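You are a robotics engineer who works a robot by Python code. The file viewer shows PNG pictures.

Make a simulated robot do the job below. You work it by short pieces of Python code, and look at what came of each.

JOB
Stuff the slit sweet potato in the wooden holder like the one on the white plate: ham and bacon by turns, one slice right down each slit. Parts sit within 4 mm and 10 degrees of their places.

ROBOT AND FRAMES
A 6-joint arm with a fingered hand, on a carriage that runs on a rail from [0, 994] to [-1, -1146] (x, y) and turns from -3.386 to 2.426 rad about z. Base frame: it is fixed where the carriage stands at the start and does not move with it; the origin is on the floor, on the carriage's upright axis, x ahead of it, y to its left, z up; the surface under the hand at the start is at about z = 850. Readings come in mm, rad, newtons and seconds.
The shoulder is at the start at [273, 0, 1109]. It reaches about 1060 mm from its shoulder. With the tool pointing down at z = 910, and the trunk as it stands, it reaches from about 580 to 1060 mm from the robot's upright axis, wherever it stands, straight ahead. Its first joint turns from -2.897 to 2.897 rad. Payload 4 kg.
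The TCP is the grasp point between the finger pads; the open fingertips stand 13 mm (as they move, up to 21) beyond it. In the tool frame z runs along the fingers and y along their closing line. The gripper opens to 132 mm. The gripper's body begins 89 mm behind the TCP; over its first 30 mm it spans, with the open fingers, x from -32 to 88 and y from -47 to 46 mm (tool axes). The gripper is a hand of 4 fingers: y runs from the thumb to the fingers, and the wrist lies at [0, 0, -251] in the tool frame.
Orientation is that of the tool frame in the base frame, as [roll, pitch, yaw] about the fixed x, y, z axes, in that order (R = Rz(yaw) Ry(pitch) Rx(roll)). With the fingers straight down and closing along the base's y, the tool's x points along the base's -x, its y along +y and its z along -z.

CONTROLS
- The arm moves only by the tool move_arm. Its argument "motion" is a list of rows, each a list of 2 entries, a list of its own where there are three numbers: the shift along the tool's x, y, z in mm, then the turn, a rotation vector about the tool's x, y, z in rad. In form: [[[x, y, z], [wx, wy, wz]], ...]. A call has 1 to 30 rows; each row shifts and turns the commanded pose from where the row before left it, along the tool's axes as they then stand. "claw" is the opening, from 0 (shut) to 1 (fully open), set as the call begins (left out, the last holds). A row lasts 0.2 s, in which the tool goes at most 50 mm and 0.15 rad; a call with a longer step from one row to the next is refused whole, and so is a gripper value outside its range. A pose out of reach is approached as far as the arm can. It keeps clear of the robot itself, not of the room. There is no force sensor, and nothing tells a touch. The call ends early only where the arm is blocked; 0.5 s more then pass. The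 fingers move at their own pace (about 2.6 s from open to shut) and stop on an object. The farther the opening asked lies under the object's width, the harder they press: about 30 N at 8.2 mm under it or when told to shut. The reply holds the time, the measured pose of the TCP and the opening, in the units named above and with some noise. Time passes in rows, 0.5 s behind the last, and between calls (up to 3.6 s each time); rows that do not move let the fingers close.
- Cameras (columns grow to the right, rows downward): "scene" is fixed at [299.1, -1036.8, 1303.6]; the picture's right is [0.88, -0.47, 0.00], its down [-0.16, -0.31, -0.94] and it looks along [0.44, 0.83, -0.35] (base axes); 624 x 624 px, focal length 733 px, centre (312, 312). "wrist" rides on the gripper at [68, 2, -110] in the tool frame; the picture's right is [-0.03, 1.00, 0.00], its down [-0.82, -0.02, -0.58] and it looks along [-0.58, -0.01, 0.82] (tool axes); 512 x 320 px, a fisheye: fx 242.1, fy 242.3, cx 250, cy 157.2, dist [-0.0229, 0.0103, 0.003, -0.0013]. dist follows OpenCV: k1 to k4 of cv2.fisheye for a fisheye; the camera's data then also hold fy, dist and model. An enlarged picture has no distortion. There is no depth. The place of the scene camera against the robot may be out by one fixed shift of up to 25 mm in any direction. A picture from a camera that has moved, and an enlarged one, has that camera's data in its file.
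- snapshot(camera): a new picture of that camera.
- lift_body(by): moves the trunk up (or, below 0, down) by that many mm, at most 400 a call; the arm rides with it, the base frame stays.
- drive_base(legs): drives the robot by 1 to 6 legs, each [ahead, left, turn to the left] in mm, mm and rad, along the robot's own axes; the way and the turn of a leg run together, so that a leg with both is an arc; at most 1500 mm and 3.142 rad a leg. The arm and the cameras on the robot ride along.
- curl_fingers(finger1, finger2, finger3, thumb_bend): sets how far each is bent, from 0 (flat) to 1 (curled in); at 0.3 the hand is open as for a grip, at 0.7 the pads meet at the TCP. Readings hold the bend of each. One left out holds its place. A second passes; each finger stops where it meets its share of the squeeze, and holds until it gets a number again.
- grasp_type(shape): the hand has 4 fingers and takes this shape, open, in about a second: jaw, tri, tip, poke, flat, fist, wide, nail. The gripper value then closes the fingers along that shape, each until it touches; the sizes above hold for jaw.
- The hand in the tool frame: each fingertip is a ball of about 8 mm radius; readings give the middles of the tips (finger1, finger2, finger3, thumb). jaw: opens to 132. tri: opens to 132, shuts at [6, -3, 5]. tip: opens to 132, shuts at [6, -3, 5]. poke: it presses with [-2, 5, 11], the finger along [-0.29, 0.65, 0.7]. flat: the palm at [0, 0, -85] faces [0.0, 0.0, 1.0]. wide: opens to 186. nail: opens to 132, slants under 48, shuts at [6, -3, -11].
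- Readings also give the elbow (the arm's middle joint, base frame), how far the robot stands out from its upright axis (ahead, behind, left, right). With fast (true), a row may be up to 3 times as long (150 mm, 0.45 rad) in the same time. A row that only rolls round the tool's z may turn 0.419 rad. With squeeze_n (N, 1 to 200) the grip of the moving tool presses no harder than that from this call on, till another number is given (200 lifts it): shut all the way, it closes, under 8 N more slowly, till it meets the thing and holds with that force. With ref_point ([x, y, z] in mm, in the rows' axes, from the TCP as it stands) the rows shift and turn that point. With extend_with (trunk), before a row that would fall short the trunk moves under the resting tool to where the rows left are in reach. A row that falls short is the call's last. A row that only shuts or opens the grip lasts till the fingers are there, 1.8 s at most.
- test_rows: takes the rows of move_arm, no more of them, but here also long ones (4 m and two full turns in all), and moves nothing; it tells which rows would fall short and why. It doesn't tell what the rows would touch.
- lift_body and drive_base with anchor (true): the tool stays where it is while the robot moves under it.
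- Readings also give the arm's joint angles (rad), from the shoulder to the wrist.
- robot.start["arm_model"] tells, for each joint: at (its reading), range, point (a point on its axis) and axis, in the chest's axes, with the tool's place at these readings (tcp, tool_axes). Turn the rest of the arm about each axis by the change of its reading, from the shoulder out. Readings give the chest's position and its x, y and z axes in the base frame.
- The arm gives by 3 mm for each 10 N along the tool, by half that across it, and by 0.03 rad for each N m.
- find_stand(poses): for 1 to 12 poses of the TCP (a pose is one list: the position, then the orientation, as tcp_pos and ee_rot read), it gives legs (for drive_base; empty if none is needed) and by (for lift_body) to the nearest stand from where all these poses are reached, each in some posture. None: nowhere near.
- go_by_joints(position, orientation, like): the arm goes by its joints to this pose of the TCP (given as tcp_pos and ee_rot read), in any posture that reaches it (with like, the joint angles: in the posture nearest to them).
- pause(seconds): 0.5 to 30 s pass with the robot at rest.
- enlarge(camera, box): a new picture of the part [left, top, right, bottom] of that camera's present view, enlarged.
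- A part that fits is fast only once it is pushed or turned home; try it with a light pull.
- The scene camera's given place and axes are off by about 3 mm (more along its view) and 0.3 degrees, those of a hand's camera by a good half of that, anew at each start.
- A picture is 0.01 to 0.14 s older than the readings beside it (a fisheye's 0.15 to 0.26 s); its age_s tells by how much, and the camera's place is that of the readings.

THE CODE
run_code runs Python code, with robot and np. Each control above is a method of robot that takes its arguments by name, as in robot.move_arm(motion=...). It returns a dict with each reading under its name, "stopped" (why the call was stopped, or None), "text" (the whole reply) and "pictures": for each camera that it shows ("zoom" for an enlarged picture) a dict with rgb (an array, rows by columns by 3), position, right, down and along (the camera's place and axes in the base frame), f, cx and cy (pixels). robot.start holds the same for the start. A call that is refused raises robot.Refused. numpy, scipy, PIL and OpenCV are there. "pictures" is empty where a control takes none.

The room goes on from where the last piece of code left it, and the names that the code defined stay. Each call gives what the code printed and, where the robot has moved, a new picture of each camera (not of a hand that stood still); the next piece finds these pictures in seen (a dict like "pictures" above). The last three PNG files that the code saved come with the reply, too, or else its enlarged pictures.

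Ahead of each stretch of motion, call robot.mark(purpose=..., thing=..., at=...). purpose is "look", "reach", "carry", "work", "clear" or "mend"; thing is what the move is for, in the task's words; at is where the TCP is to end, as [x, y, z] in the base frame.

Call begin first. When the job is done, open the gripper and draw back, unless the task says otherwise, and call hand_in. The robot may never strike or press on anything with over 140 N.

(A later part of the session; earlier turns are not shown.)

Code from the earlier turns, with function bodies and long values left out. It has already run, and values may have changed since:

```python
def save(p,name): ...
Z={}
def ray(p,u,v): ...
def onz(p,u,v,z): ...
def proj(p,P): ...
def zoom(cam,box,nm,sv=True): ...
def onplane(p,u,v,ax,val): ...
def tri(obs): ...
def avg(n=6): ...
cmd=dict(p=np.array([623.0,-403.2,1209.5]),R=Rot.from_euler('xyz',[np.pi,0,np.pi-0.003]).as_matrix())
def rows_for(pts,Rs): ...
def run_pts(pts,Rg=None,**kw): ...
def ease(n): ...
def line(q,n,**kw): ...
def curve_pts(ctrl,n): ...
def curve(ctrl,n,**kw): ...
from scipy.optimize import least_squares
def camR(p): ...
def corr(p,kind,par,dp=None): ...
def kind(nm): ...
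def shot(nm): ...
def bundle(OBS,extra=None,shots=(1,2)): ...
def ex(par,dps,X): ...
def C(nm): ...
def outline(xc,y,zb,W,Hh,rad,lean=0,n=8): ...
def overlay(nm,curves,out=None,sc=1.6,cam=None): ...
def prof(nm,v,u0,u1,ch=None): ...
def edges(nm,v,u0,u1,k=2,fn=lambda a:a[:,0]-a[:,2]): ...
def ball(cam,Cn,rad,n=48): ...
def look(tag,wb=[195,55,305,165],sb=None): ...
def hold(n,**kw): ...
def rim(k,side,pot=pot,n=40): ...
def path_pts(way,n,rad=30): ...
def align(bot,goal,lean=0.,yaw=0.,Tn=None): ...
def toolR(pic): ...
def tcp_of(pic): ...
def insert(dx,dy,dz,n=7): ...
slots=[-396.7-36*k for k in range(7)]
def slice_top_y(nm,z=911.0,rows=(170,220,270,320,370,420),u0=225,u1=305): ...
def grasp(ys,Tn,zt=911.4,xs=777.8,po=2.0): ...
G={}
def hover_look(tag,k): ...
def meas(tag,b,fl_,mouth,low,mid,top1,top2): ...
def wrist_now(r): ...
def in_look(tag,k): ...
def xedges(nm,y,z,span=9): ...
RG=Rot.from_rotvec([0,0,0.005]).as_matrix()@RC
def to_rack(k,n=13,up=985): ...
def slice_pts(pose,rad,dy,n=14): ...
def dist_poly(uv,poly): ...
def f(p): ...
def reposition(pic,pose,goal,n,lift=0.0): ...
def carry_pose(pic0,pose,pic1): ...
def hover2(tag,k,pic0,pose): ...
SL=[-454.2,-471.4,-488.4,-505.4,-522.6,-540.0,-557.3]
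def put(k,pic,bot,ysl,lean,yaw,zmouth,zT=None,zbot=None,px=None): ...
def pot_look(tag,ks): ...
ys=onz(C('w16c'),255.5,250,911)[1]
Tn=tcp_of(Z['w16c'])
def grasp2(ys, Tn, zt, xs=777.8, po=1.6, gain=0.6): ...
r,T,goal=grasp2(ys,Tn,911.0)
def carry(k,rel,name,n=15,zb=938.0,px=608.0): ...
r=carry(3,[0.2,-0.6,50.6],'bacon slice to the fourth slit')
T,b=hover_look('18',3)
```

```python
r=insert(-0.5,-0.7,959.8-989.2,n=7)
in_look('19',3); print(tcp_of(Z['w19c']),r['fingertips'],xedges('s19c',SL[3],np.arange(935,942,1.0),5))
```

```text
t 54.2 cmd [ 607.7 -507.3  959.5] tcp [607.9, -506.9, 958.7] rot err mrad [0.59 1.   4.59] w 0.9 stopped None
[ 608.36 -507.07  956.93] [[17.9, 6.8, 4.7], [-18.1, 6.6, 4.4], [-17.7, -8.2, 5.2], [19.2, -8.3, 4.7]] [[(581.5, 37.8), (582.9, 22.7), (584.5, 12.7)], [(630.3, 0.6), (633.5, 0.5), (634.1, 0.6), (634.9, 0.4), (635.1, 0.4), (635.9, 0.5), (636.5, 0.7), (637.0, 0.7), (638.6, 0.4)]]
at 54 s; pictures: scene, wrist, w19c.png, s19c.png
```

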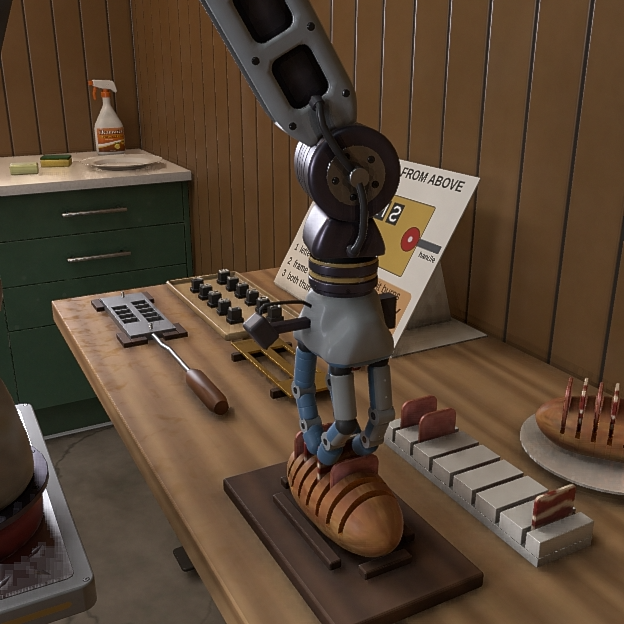

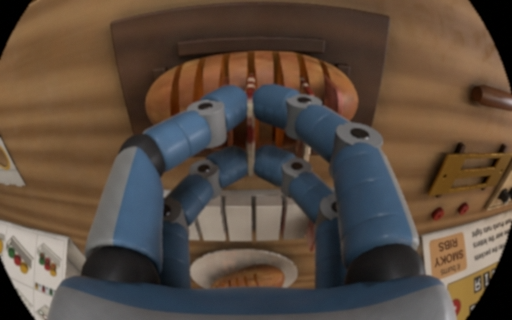

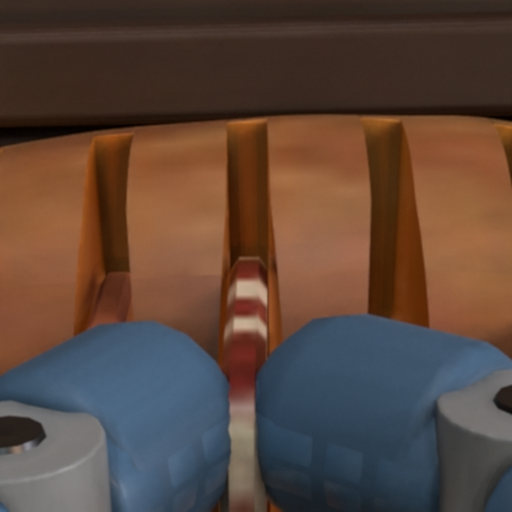

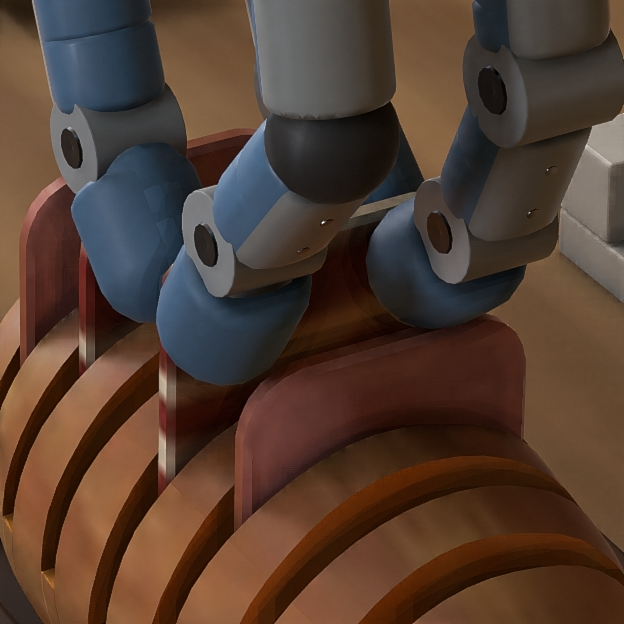

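```python
r=line(cmd['p']+[0.8,0.4,1.8],1)
print(xedges(('s19b',zoom('scene',[290,405,394,509],'s19b',sv=False))[0],SL[3],np.arange(935,942,1.0),4)[0])
robot.mark(purpose='clear',thing='bacon slice in the fourth slit',at=[608.5,-507,982])
r=hold(1,claw=0.07)
robot.mark(purpose='reach',thing='ham slice in the rack',at=[777.8,slots[1]-1.6,909])
r=to_rack(1)
look('20c',wb=[205,55,295,165]); pot_look('20',[3,4])
```

```text
t 54.7 cmd [ 608.5 -506.9  961.3] tcp [607.8, -505.2, 960.4] rot err mrad [0.59 1.   3.59] w 0.9 stopped None
[(581.8, 34.6), (583.1, 18.7), (584.8, 21.1)]
t 55.9 tcp [607.8, -505.1, 960.3] w 9.8 tips [[18.1, 12.7, 5.7], [-18.4, 12.3, 5.4], [-18.2, -13.0, 5.4], [19.0, -12.4, 5.2]] None
t 59.0 cmd [ 777.8 -434.5  931.3] tcp [777.7, -434.5, 930.9] rot err mrad [0.59 1.   3.59] w 18.7 stopped None
tcp(cam) [ 779.42 -434.8   931.4 ]
3 [[(583.2, 15.5), (584.6, 10.5), (586.3, 7.7)], [(628.4, 0.2), (629.4, 0.5), (630.4, 0.2), (630.8, 0.3), (631.1, 0.2), (631.8, 0.3), (632.5, 0.5), (633.2, 0.6), (633.9, 0.2), (634.3, 0.2), (634.9, 0.5), (635.3, 0.2), (636.3, 0.2), (636.8, 0.3), (637.3, 0.3), (638.0, 0.5), (638.7, 0.4)]]
4 [[(585.5, 4.6), (586.8, 5.3), (588.5, 4.7)], [(636.6, 9.5)]]
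at 59 s; pictures: scene, wrist, w20c.png, s20p_o.png
```

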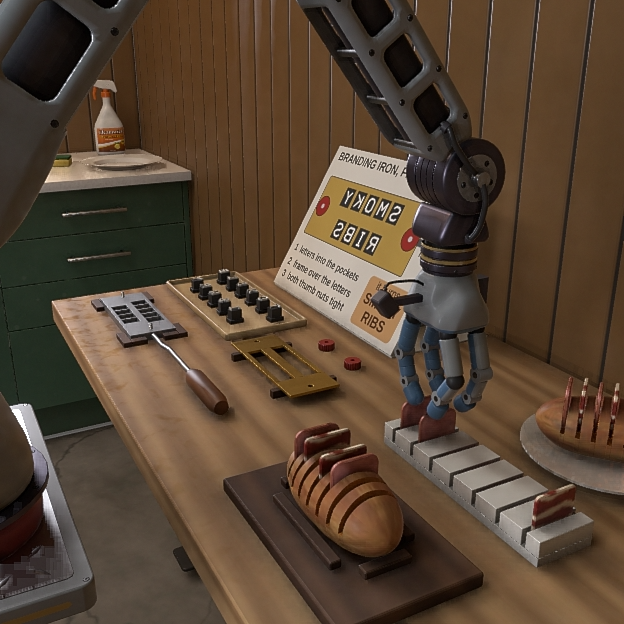

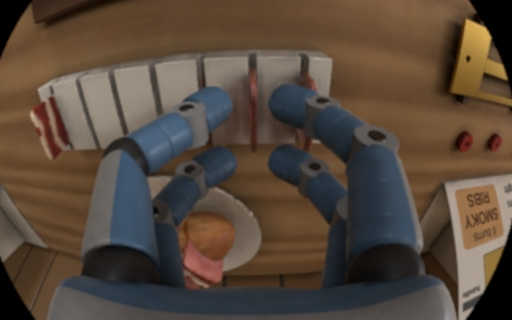

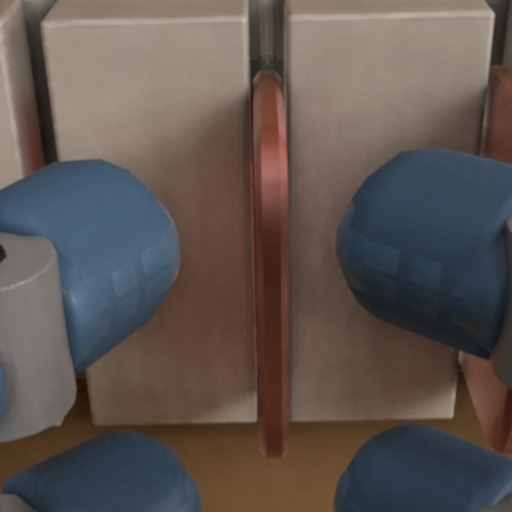

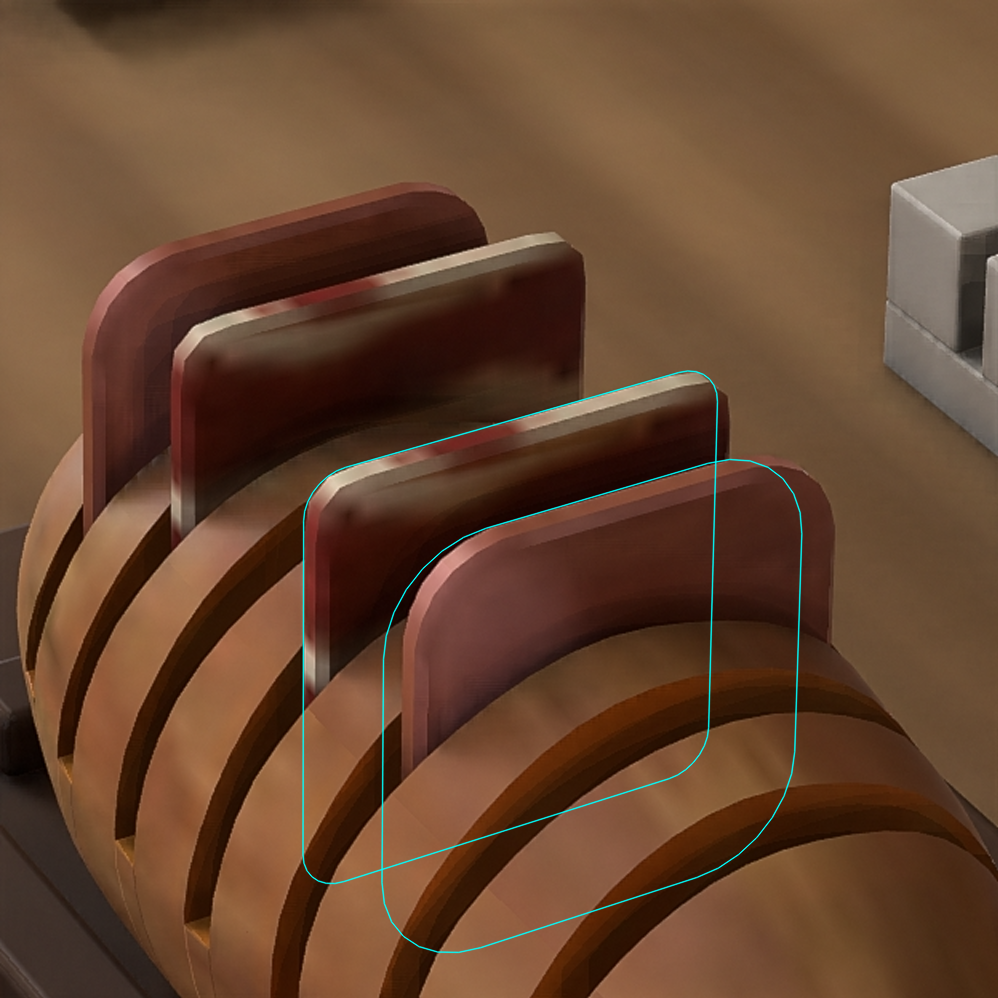

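```python
def rack_fix(nm):
    c=C(nm); im=np.asarray(Z[nm]['rgb']).astype(float); out=[]
    # far edge: grey to brown; near edge: bright line
    res=[]
    for u0 in (215,310):
        a=im[:,u0-8:u0+8].mean(1); sat=(a[:,0]-a[:,2])/(a.sum(1)); g=np.gradient(sat); vf=395+np.argmax(g[395:445])
        vn=4+np.argmax(a[4:45].sum(1)); res.append((u0,vn,vf))
    def f(dp):
        q=dict(c); q['position']=c['position']+[dp[0],0,dp[1]]
        return [onz(q,u,vn,878.3)[0]-743.1 for u,vn,vf in res]+[onz(q,u,vf,878.3)[0]-813.4 for u,vn,vf in res]+[dp[1]*0.3]
    s=least_squares(f,[0,0]); print(nm,res,'corr',s.x,'T',tcp_of(Z[nm])+[s.x[0],0,s.x[1]],s.fun)
    return tcp_of(Z[nm])+[s.x[0],0,s.x[1]]
for nm in ('w8c','w12c','w16c','w20c'): Tn=rack_fix(nm)
print(onz(C('w20c'),271.5,250,911))
```

```text
w8c [(215, np.int64(23), np.int64(427)), (310, np.int64(23), np.int64(427))] corr [-0.46  1.43] T [ 777.28 -542.19  931.14] [ 0.13  0.16 -0.18 -0.12  0.43]
w12c [(215, np.int64(19), np.int64(423)), (310, np.int64(16), np.int64(421))] corr [-1.29  0.97] T [ 777.77 -470.9   932.23] [ 0.18  0.02 -0.04 -0.16  0.29]
w16c [(215, np.int64(24), np.int64(431)), (310, np.int64(24), np.int64(429))] corr [0.24 0.19] T [ 777.14 -575.51  930.62] [-0.13  0.17  0.   -0.04  0.06]
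w20c [(215, np.int64(19), np.int64(423)), (310, np.int64(17), np.int64(422))] corr [-1.76  0.78] T [ 777.65 -434.8   932.18] [ 0.08  0.09 -0.16 -0.    0.23]
[ 766.88 -432.24  911.  ]
at 59 s; pictures: none, as the robot has not moved
```

```python
r=line(cmd['p']+[0.1,0.9,-22.6],5,claw=0.095)
print(r['fingertips'])
r=hold(1,claw=0.0,squeeze_n=9)
look('21F',wb=[170,60,340,200])
```

```text
t 60.3 cmd [ 777.9 -433.6  908.7] tcp [778.6, -432.4, 908.9] rot err mrad [0.59 3.   3.59] w 12.5 stopped None
[[17.8, 13.9, 6.0], [-17.6, 13.4, 4.4], [-18.0, -13.9, 4.8], [18.7, -15.6, 5.3]]
t 61.4 tcp [778.7, -432.4, 908.7] w 0.0 tips [[18.2, 8.2, 5.2], [-18.7, 8.6, 4.9], [-18.1, -7.7, 5.2], [18.6, -7.0, 4.5]] None
tcp(cam) [ 778.87 -433.6   908.47]
at 61 s; pictures: scene, wrist, w21F.png
```

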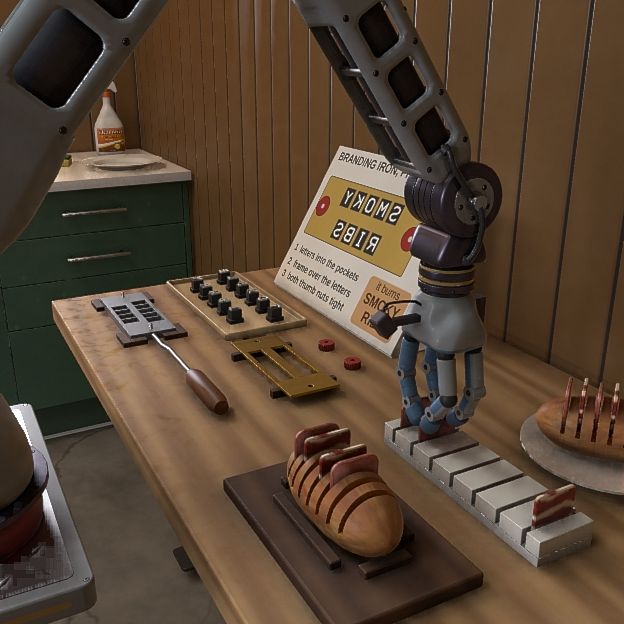

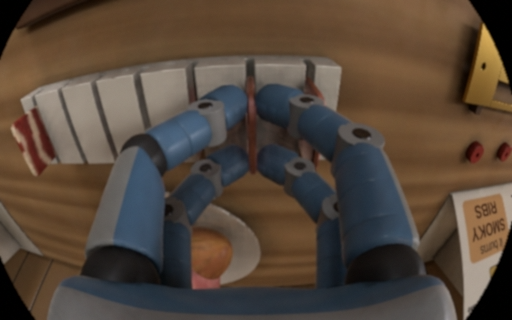

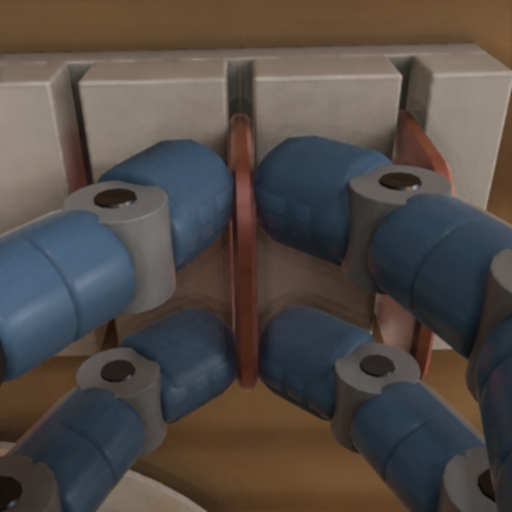

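```python
r=carry(6,[0.4,-1.0,48.3],'ham slice to the seventh slit',zb=934.5,px=608.3,n=16)
T,b=hover_look('22',6); print(r['fingertips'])
```

```text
t 64.9 cmd [ 608.7 -558.9  983.1] tcp [608.3, -558.1, 982.8] rot err mrad [0.59 1.   4.59] w 0.9 stopped None
T [ 608.77 -558.29  983.33] rot [ 1.13 -0.53  4.2 ]
predicted bottom [ 608.37 -557.29  935.03]
[[18.2, 8.2, 5.2], [-18.7, 8.6, 4.9], [-18.1, -7.7, 5.2], [18.6, -7.0, 4.5]]
at 65 s; pictures: scene, wrist, w22c.png, w22d.png, s22c_o.png
```

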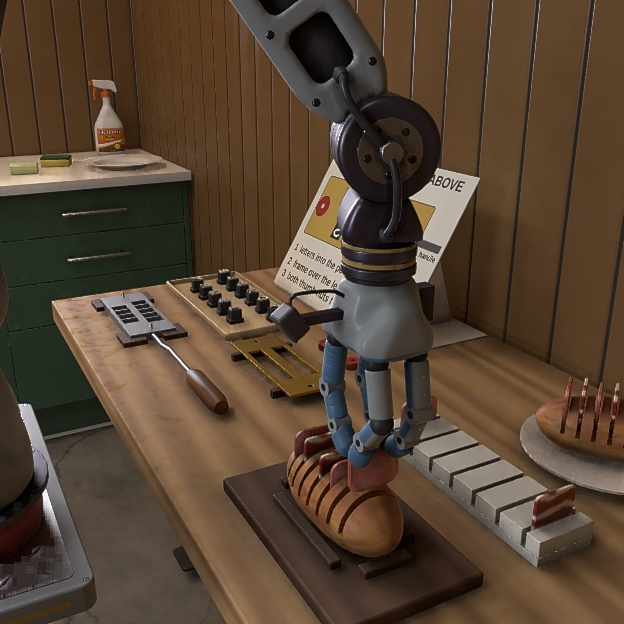

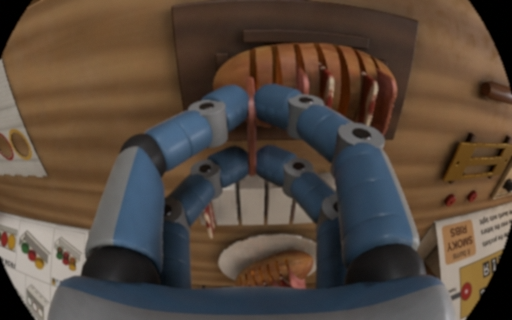

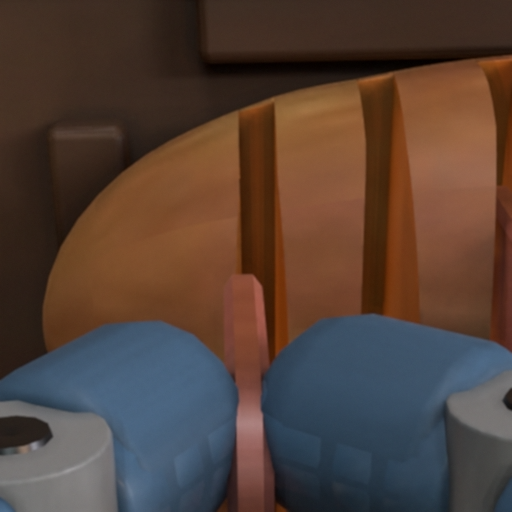

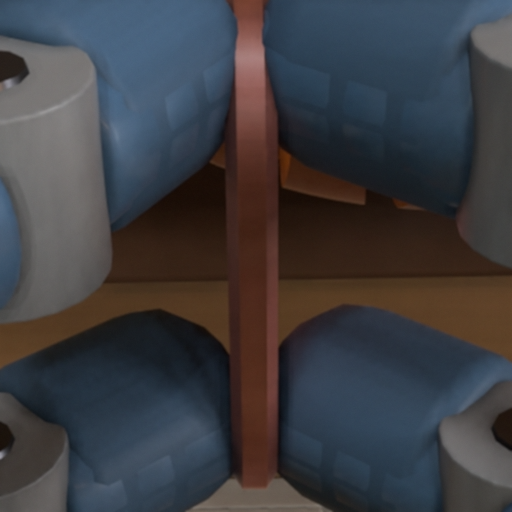

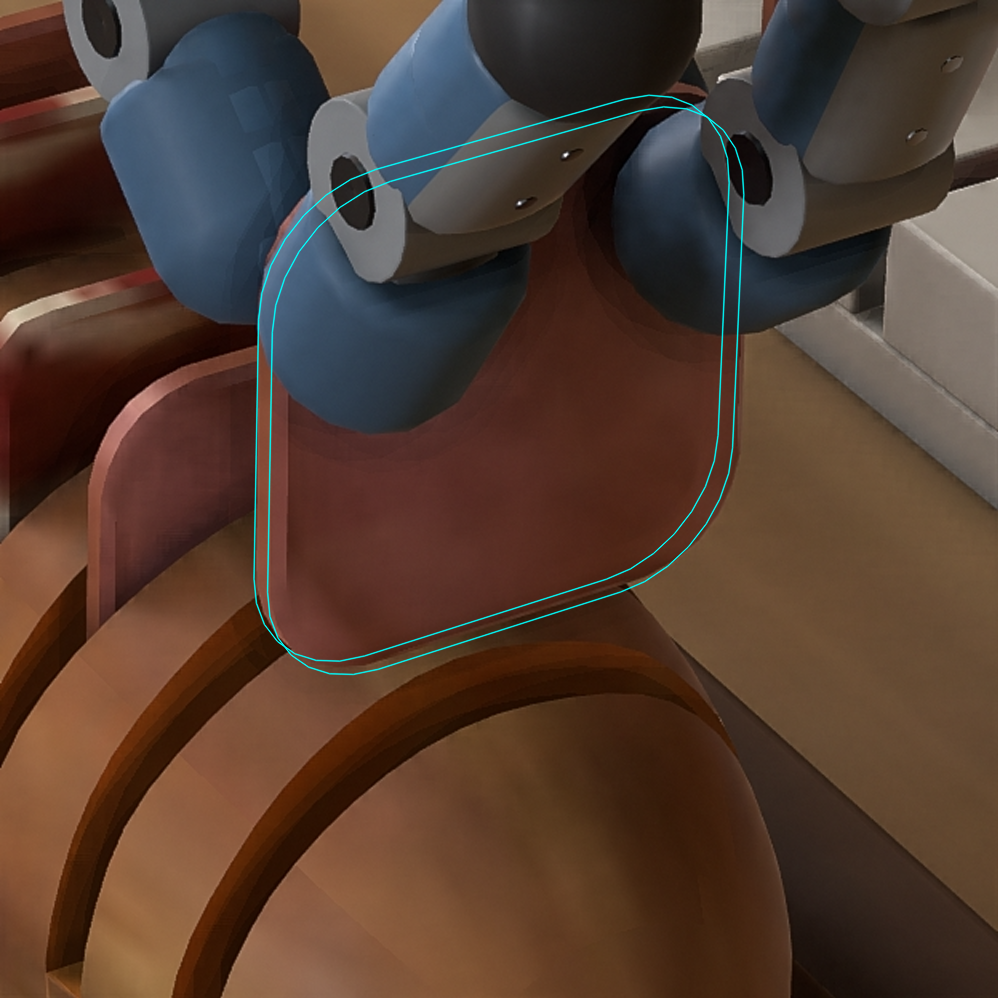

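```python
meas('22',b,[(238,111),(274,102)],[(241,265),(286,265)],(243.5,280),(245,340),(253,250),(255,460))
print(xedges('s22c',-559,np.arange(950,957,1.0),5))
```

```text
floor [ 575.25 -557.8   896.  ] [ 574.17 -552.59  896.  ] mid -555.1940400387471
mouth [ 588.52 -557.67  926.  ] [ 588.64 -551.76  926.  ] mid -554.7150994717526
low [ 583.57 -557.3   949.16] mid [ 583.17 -557.19  970.38]
top [ 603.28 -556.91  986.03] [ 627.41 -557.09  985.53]
[[(582.2, 21.4), (585.4, 14.4)], [(632.8, 8.3), (633.2, 4.9)]]
at 65 s; pictures: none, as the robot has not moved
```

```python
def insert2(dx,dy,dz,n=8):
    p0=cmd['p'].copy(); e=ease(n)
    pts=[p0+np.array([dx*min(1,(i+1)/1.5),dy*min(1,(i+1)/1.5),dz*e[i]]) for i in range(n)]
    return run_pts(pts)
r=insert2(0.3,2.0,-37.8,n=9)
in_look('23',6); print(tcp_of(Z['w23c']),r['fingertips'],xedges('s23c',SL[6],np.arange(922,928,1.0),5))
```

```text
t 67.0 cmd [ 609.  -556.9  945.3] tcp [607.3, -556.0, 943.7] rot err mrad [0.59 3.   4.59] w 0.9 stopped None
[ 607.78 -555.8   941.88] [[18.2, 8.2, 5.2], [-18.7, 8.6, 4.9], [-18.1, -7.7, 5.2], [18.6, -7.0, 4.5]] [[(580.9, 8.6), (582.6, 10.1)], [(632.0, 2.7), (634.2, 1.0), (635.2, 2.8)]]
at 67 s; pictures: scene, wrist, w23c.png, s23c.png
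```

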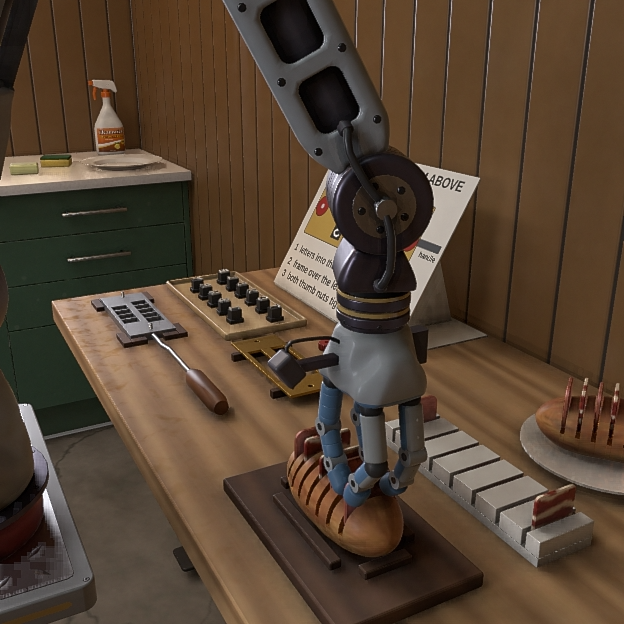

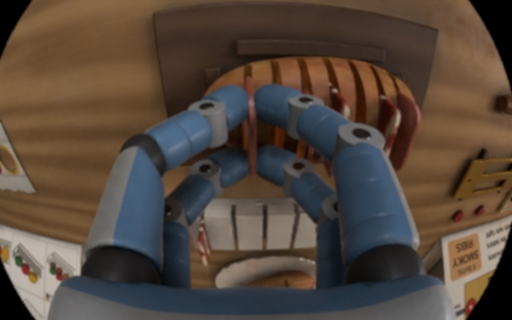

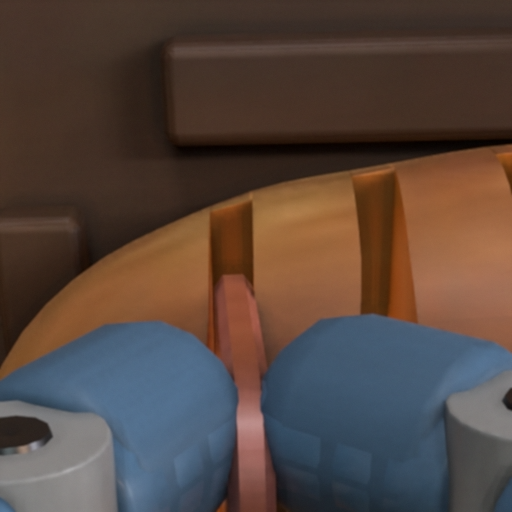

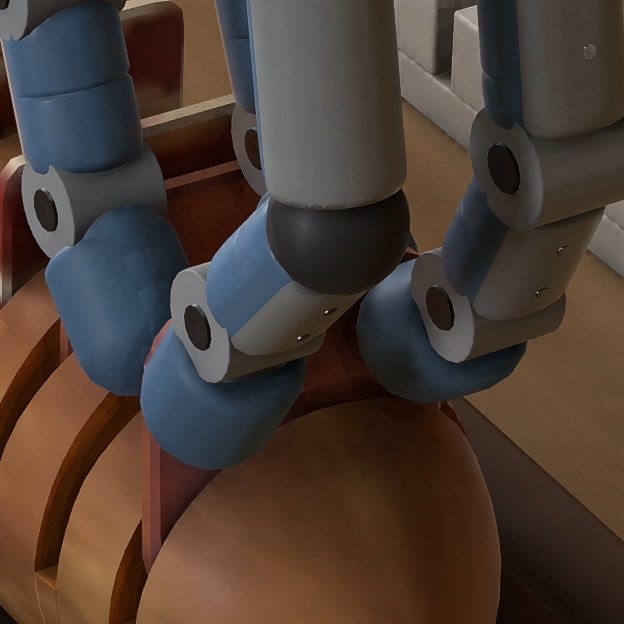

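```python
r=line(cmd['p']+[1.0,-1.6,1.2],1)
robot.mark(purpose='clear',thing='ham slice in the seventh slit',at=[608.5,-558,982])
r=hold(1,claw=0.06)
def to_rack(k,n=14,up=985,claw=0.11):
    tgt=np.array([777.8,slots[k]-1.4,931.0]); q=tgt-np.array([0.0,0.2,0.0])
    p0=cmd['p']; top=max(up,p0[2]+22)
    pts=path_pts([[p0[0],p0[1],top],[q[0]-8,q[1],top-8],q],n,rad=[14,45])
    return pts
robot.mark(purpose='reach',thing='bacon slice in the rack',at=[777.8,slots[6]-1.4,911])
pts=to_rack(6); r=run_pts(pts,Rg=RG)
look('24c',wb=[205,55,295,165]); pot_look('24',[6,4,3])
```

```text
t 67.6 cmd [ 610.  -558.5  946.5] tcp [607.1, -556.9, 945.6] rot err mrad [0.59 1.   4.59] w 0.9 stopped None
t 68.9 tcp [607.1, -557.0, 945.7] w 7.7 tips [[17.7, 12.1, 4.9], [-18.4, 10.6, 5.2], [-18.0, -10.8, 5.6], [19.5, -11.3, 5.0]] None
t 72.1 cmd [ 777.8 -614.3  931. ] tcp [777.3, -612.5, 929.7] rot err mrad [0.59 3.   3.59] w 8.2 stopped None
tcp(cam) [ 777.13 -613.97  927.99]
6 [[(577.9, 2.0), (578.1, 2.0), (582.1, 3.9), (583.6, 3.7), (585.3, 6.0)], [(632.7, 7.0), (633.0, 7.8)]]
4 [[(585.4, 7.2), (586.7, 5.0), (588.4, 4.7)], [(636.1, 6.4), (636.6, 8.6)]]
3 [[(577.8, 85.6)], [(629.1, 0.4), (629.5, 0.3), (629.8, 0.2), (630.3, 0.5), (630.9, 0.3), (631.2, 0.2), (632.3, 0.4), (632.9, 0.3), (633.7, 0.3), (634.6, 0.2), (635.0, 0.4), (635.4, 0.5), (636.0, 0.7), (636.8, 0.4), (637.7, 0.3), (638.1, 0.5), (639.6, 0.2)]]
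at 72 s; pictures: scene, wrist, w24c.png, s24p_o.png
```

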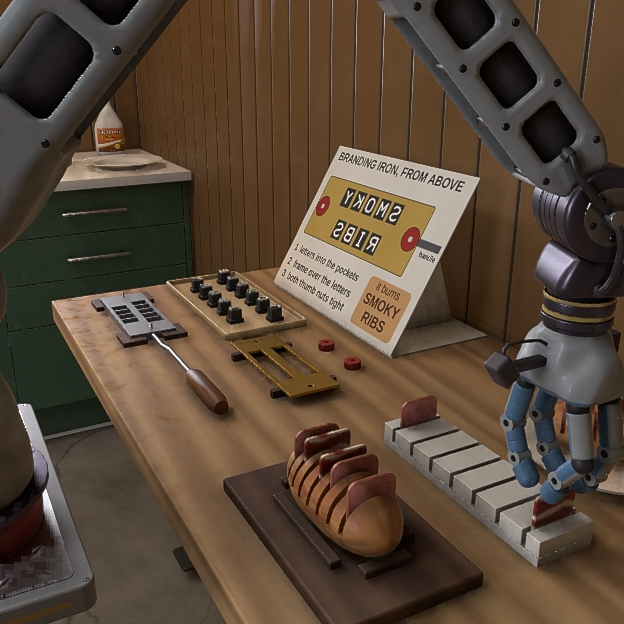

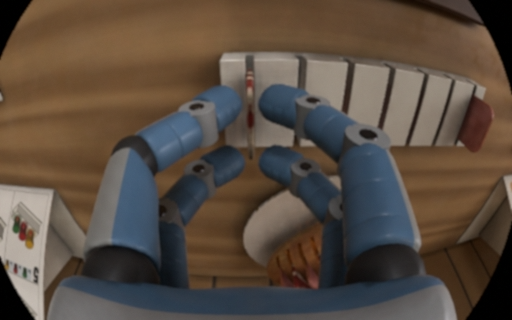

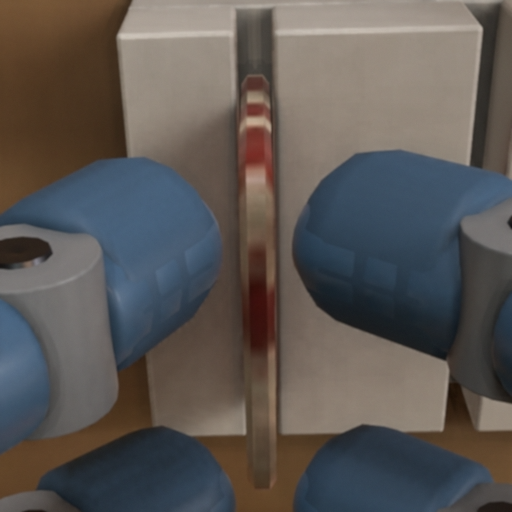

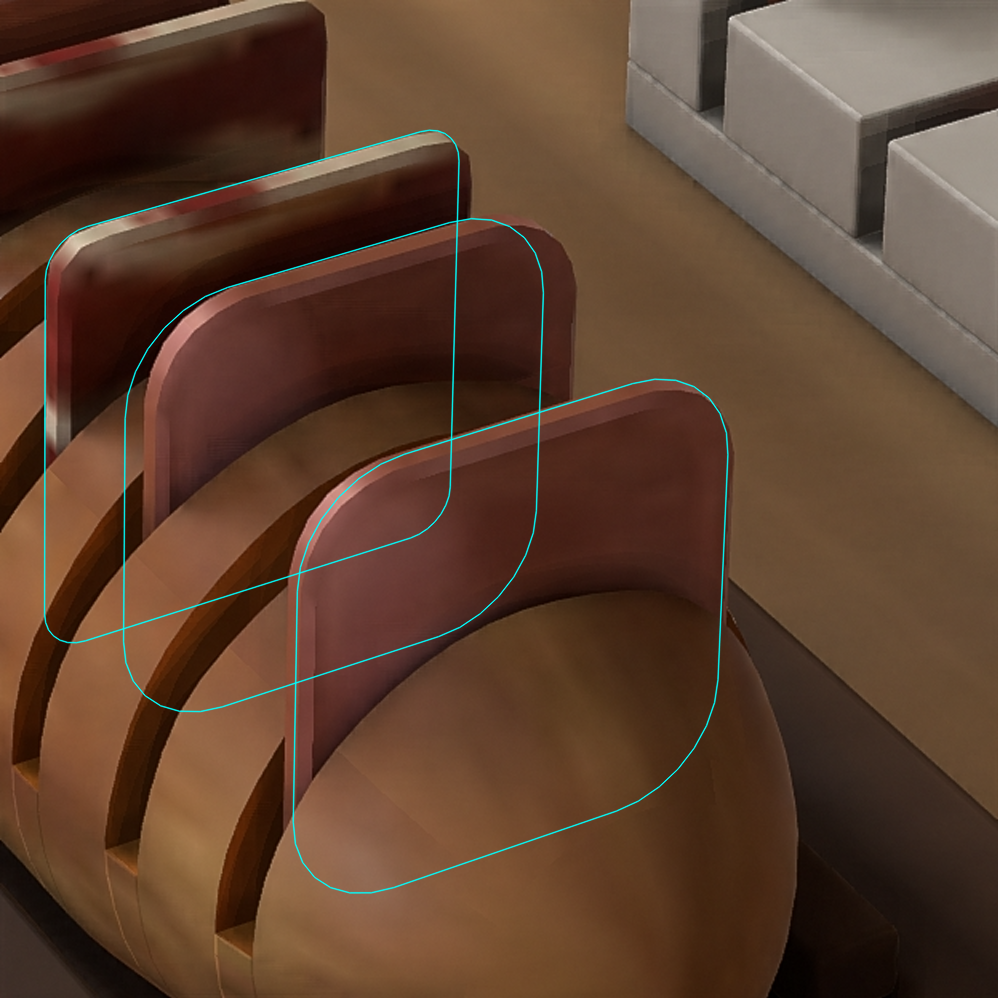

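```python
Tn=rack_fix('w24c'); ys=onz(C('w24c'),258.5,250,911)[1]; print(ys-tcp_of(Z['w24c'])[1])
dy=(ys-tcp_of(Z['w24c'])[1])-1.3
r=line(cmd['p']+[0.7*(777.8-Tn[0]),dy,911.6-(0.5*Tn[2]+0.5*929.7)],5,claw=0.115)
r=hold(1,claw=0.0,squeeze_n=10)
look('25F',wb=[170,60,340,200])
```

```text
w24c [(215, np.int64(32), np.int64(436)), (310, np.int64(31), np.int64(434))] corr [-0.64  1.76] T [ 776.49 -613.97  929.76] [ 0.09  0.28 -0.18 -0.19  0.53]
0.8814420306384818
t 73.4 cmd [ 778.72 -614.72  912.87] tcp [776.7, -615.0, 912.2] rot err mrad [0.59 1.   3.59] w 15.6 stopped None
t 74.5 tcp [776.6, -614.9, 912.4] w 1.5 tips [[18.0, 8.4, 5.5], [-17.6, 7.9, 5.7], [-17.4, -7.7, 5.2], [18.9, -8.4, 4.7]] None
tcp(cam) [ 776.73 -614.3   911.31]
at 75 s; pictures: scene, wrist, w25F.png
```

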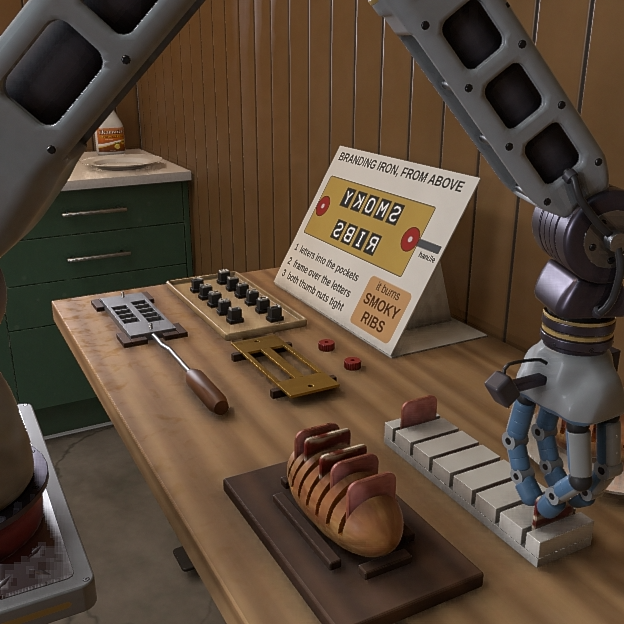

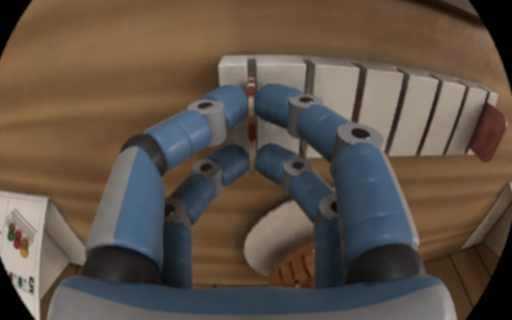

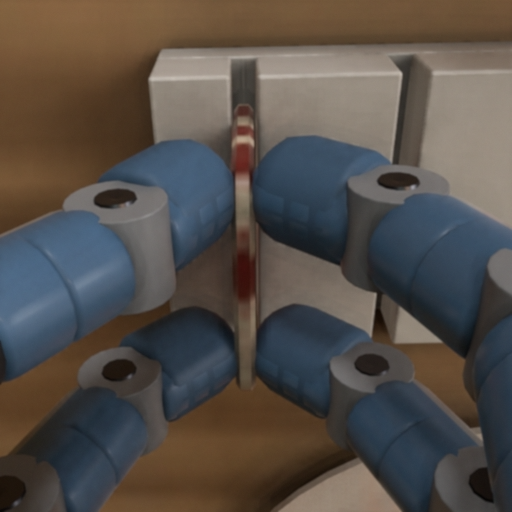

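```python
r=carry(5,[-0.8,-1.2,51.0],'bacon slice to the sixth slit',zb=937.5,px=607.8,n=15)
T,b=hover_look('26',5); print(r['fingertips'])
```

```text
t 77.9 cmd [ 607.  -541.8  988.8] tcp [605.8, -538.6, 987.9] rot err mrad [0.59 1.   3.59] w 0.3 stopped None
T [ 606.07 -538.82  987.46] rot [ 0.17 -2.37  3.88]
predicted bottom [ 606.87 -537.62  936.46]
[[17.8, 7.5, 5.0], [-17.9, 6.6, 5.1], [-17.4, -7.7, 5.2], [18.9, -8.4, 4.7]]
at 78 s; pictures: scene, wrist, w26c.png, w26d.png, s26c_o.png
```

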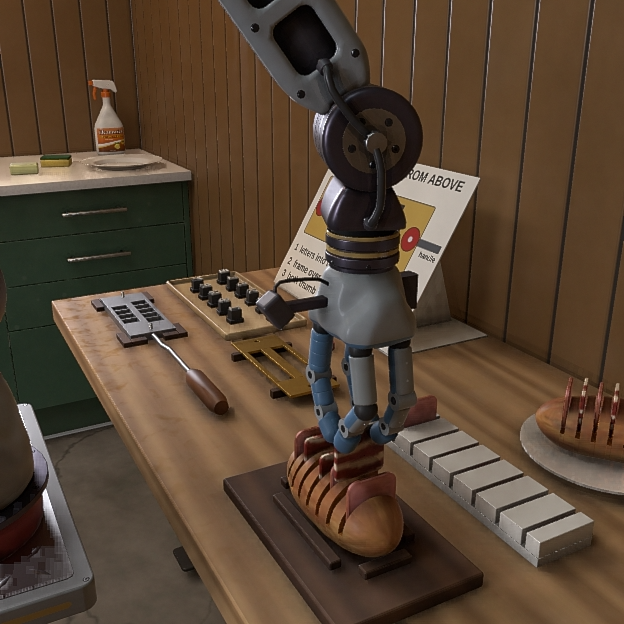

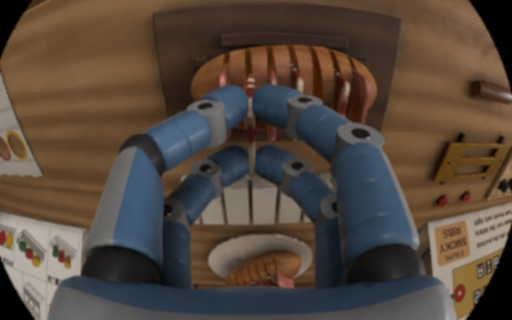

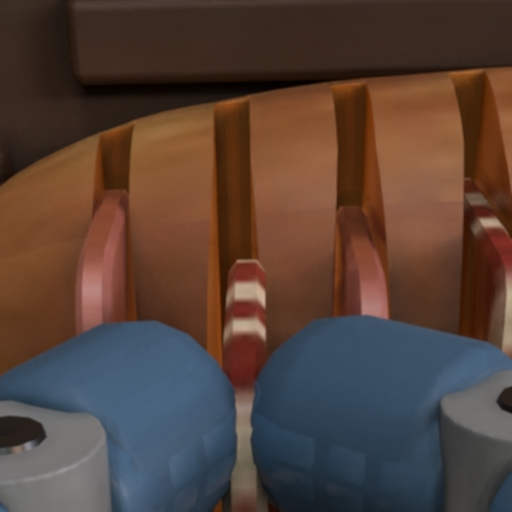

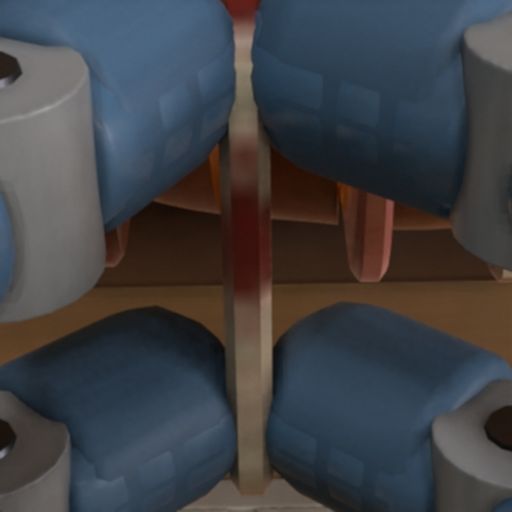

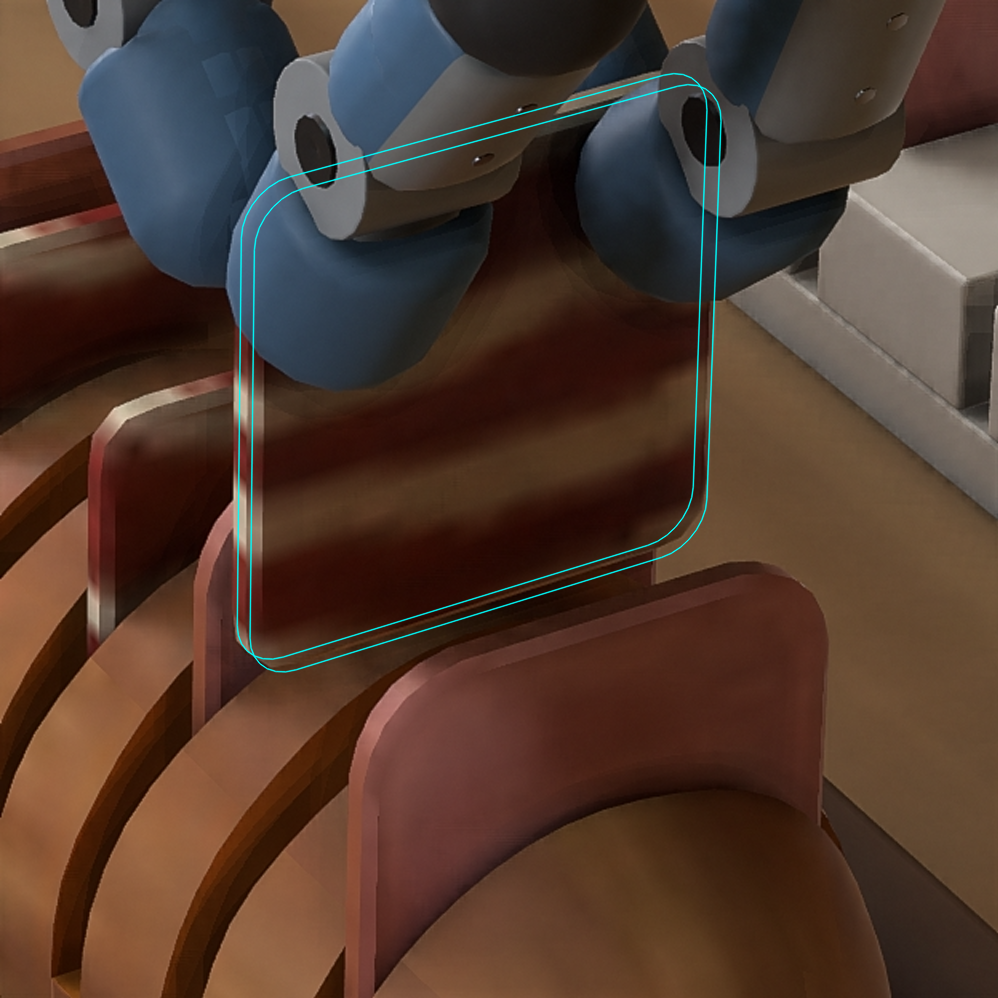

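```python
meas('26',b,[(215,102),(249,97)],[(208,260),(258,255)],(247,265),(245,345),(247,250),(252,465))
print(xedges('s26c',-538.2,np.arange(948,957,1.0),5))
```

```text
floor [ 572.16 -541.79  896.  ] [ 571.59 -536.78  896.  ] mid -539.2807382292722
mouth [ 586.36 -542.69  926.  ] [ 585.84 -535.97  926.  ] mid -539.3290728524726
low [ 582.07 -537.44  943.53] mid [ 581.67 -537.74  972.57]
top [ 602.15 -537.98  987.46] [ 627.56 -537.95  986.96]
[[(580.8, 23.7), (582.1, 22.2), (583.8, 22.6)], [(631.2, 8.8)]]
at 78 s; pictures: none, as the robot has not moved
```

```python
r=insert2(1.5,-1.7,-26.6,n=8)
in_look('27',5); print(tcp_of(Z['w27c']),r['fingertips'],xedges('s27c',SL[5],np.arange(935,942,1.0),5))
```

```text
t 79.8 cmd [ 608.5 -543.5  962.2] tcp [609.0, -541.9, 960.9] rot err mrad [0.59 3.   3.59] w 0.3 stopped None
[ 609.01 -540.95  960.6 ] [[17.8, 7.5, 5.0], [-17.9, 6.6, 5.1], [-17.4, -7.7, 5.2], [18.9, -8.4, 4.7]] [[(583.6, 38.1), (585.1, 21.1), (586.8, 17.6)], [(629.4, 0.9), (631.5, 0.8), (631.9, 0.8), (632.3, 0.8), (634.7, 2.6), (635.5, 1.0)]]
at 80 s; pictures: scene, wrist, w27c.png, s27c.png
```

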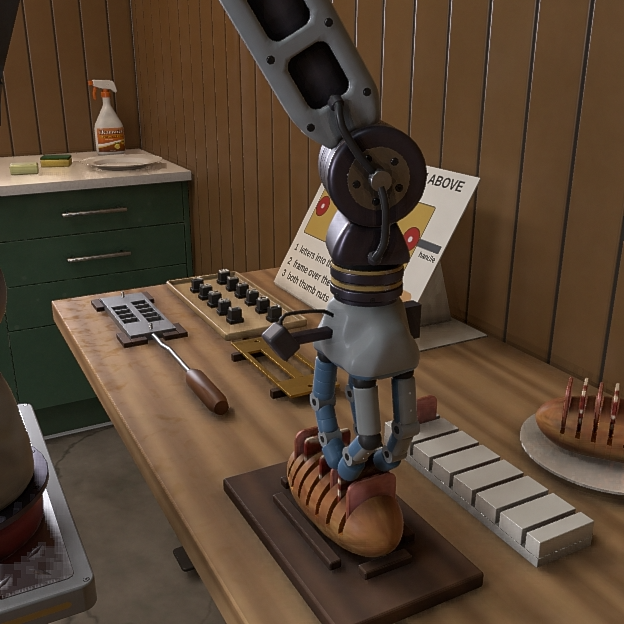

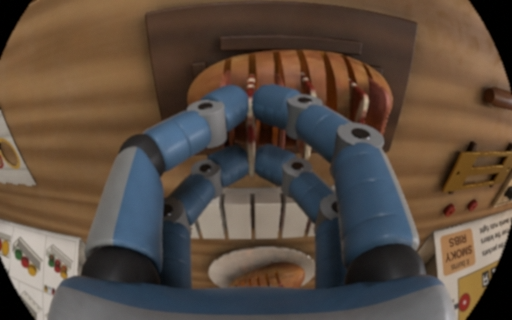

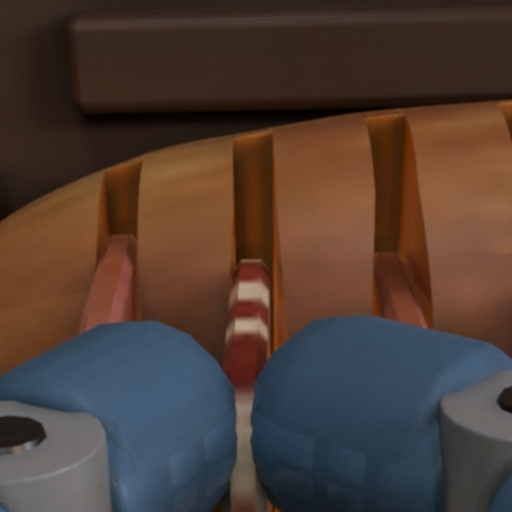

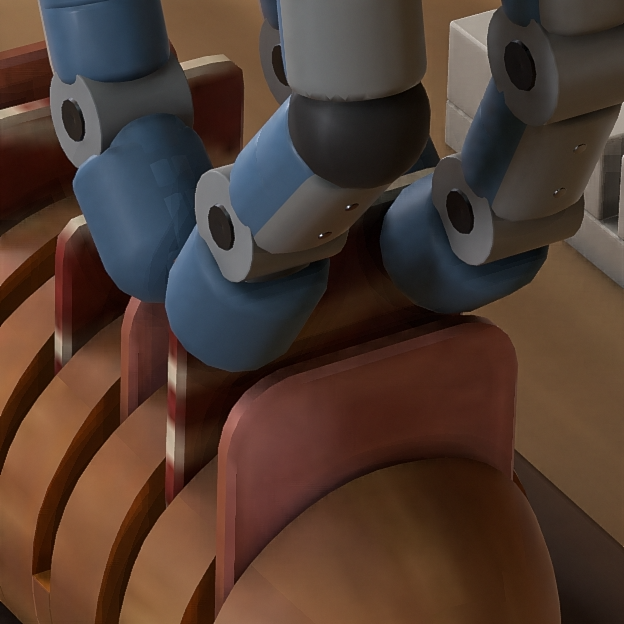

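```python
r=line(cmd['p']+[-1.2,0.4,0.0],1)
print(xedges(('s27b',zoom('scene',[305,420,409,524],'s27b',sv=False))[0],SL[5],np.arange(935,942,1.0),4)[0])
robot.mark(purpose='clear',thing='bacon slice in the sixth slit',at=[608,-541,984])
r=hold(1,claw=0.07)
robot.mark(purpose='reach',thing='ham slice in the rack',at=[777.8,slots[0]-1.4,910])
r=run_pts(to_rack(0),Rg=RG,claw=0.125)
look('28c',wb=[205,55,295,165]); pot_look('28',[5,6,4])
Tn=rack_fix('w28c')
```

```text
t 80.3 cmd [ 607.3 -543.1  962.2] tcp [607.0, -542.3, 962.9] rot err mrad [0.59 1.   3.59] w 0.3 stopped None
[(581.3, 26.9), (582.8, 18.3), (584.5, 21.2)]
t 81.7 tcp [607.2, -542.4, 963.0] w 9.7 tips [[18.0, 12.6, 4.4], [-17.7, 13.7, 4.5], [-18.0, -13.1, 4.7], [18.6, -12.6, 5.8]] None
t 84.9 cmd [ 777.8 -398.3  931. ] tcp [778.1, -397.5, 929.3] rot err mrad [0.59 3.   3.59] w 17.8 stopped None
tcp(cam) [ 778.35 -395.93  928.22]
5 [[(585.7, 10.4), (587.1, 8.7), (588.8, 7.3)], [(629.4, 0.3), (630.2, 0.3), (630.5, 0.2), (630.9, 0.3), (632.0, 0.3), (636.3, 0.5), (636.8, 0.6), (637.2, 0.5), (639.6, 0.8)]]
6 [[(578.5, 3.1), (582.1, 5.4), (583.5, 3.3), (585.3, 6.1)], [(632.6, 6.8), (633.0, 7.2)]]
4 [[(585.4, 5.3), (586.8, 5.8), (588.5, 5.2)], [(628.4, 0.3), (629.0, 0.5), (630.0, 0.4), (630.4, 0.5), (631.4, 0.5), (631.8, 0.3), (632.3, 0.3), (632.6, 0.3), (633.0, 0.4), (633.6, 0.4), (634.3, 0.4), (634.7, 0.3), (635.4, 0.7), (635.9, 0.6), (636.6, 0.5), (637.1, 0.6), (637.6, 0.7), (638.4, 0.7), (639.0, 0.8)]]
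w28c [(215, np.int64(29), np.int64(432)), (310, np.int64(28), np.int64(431))] corr [-1.62  2.07] T [ 776.73 -395.93  930.29] [ 0.14  0.3  -0.31 -0.13  0.62]
at 85 s; pictures: scene, wrist, w28c.png, s28p_o.png
```

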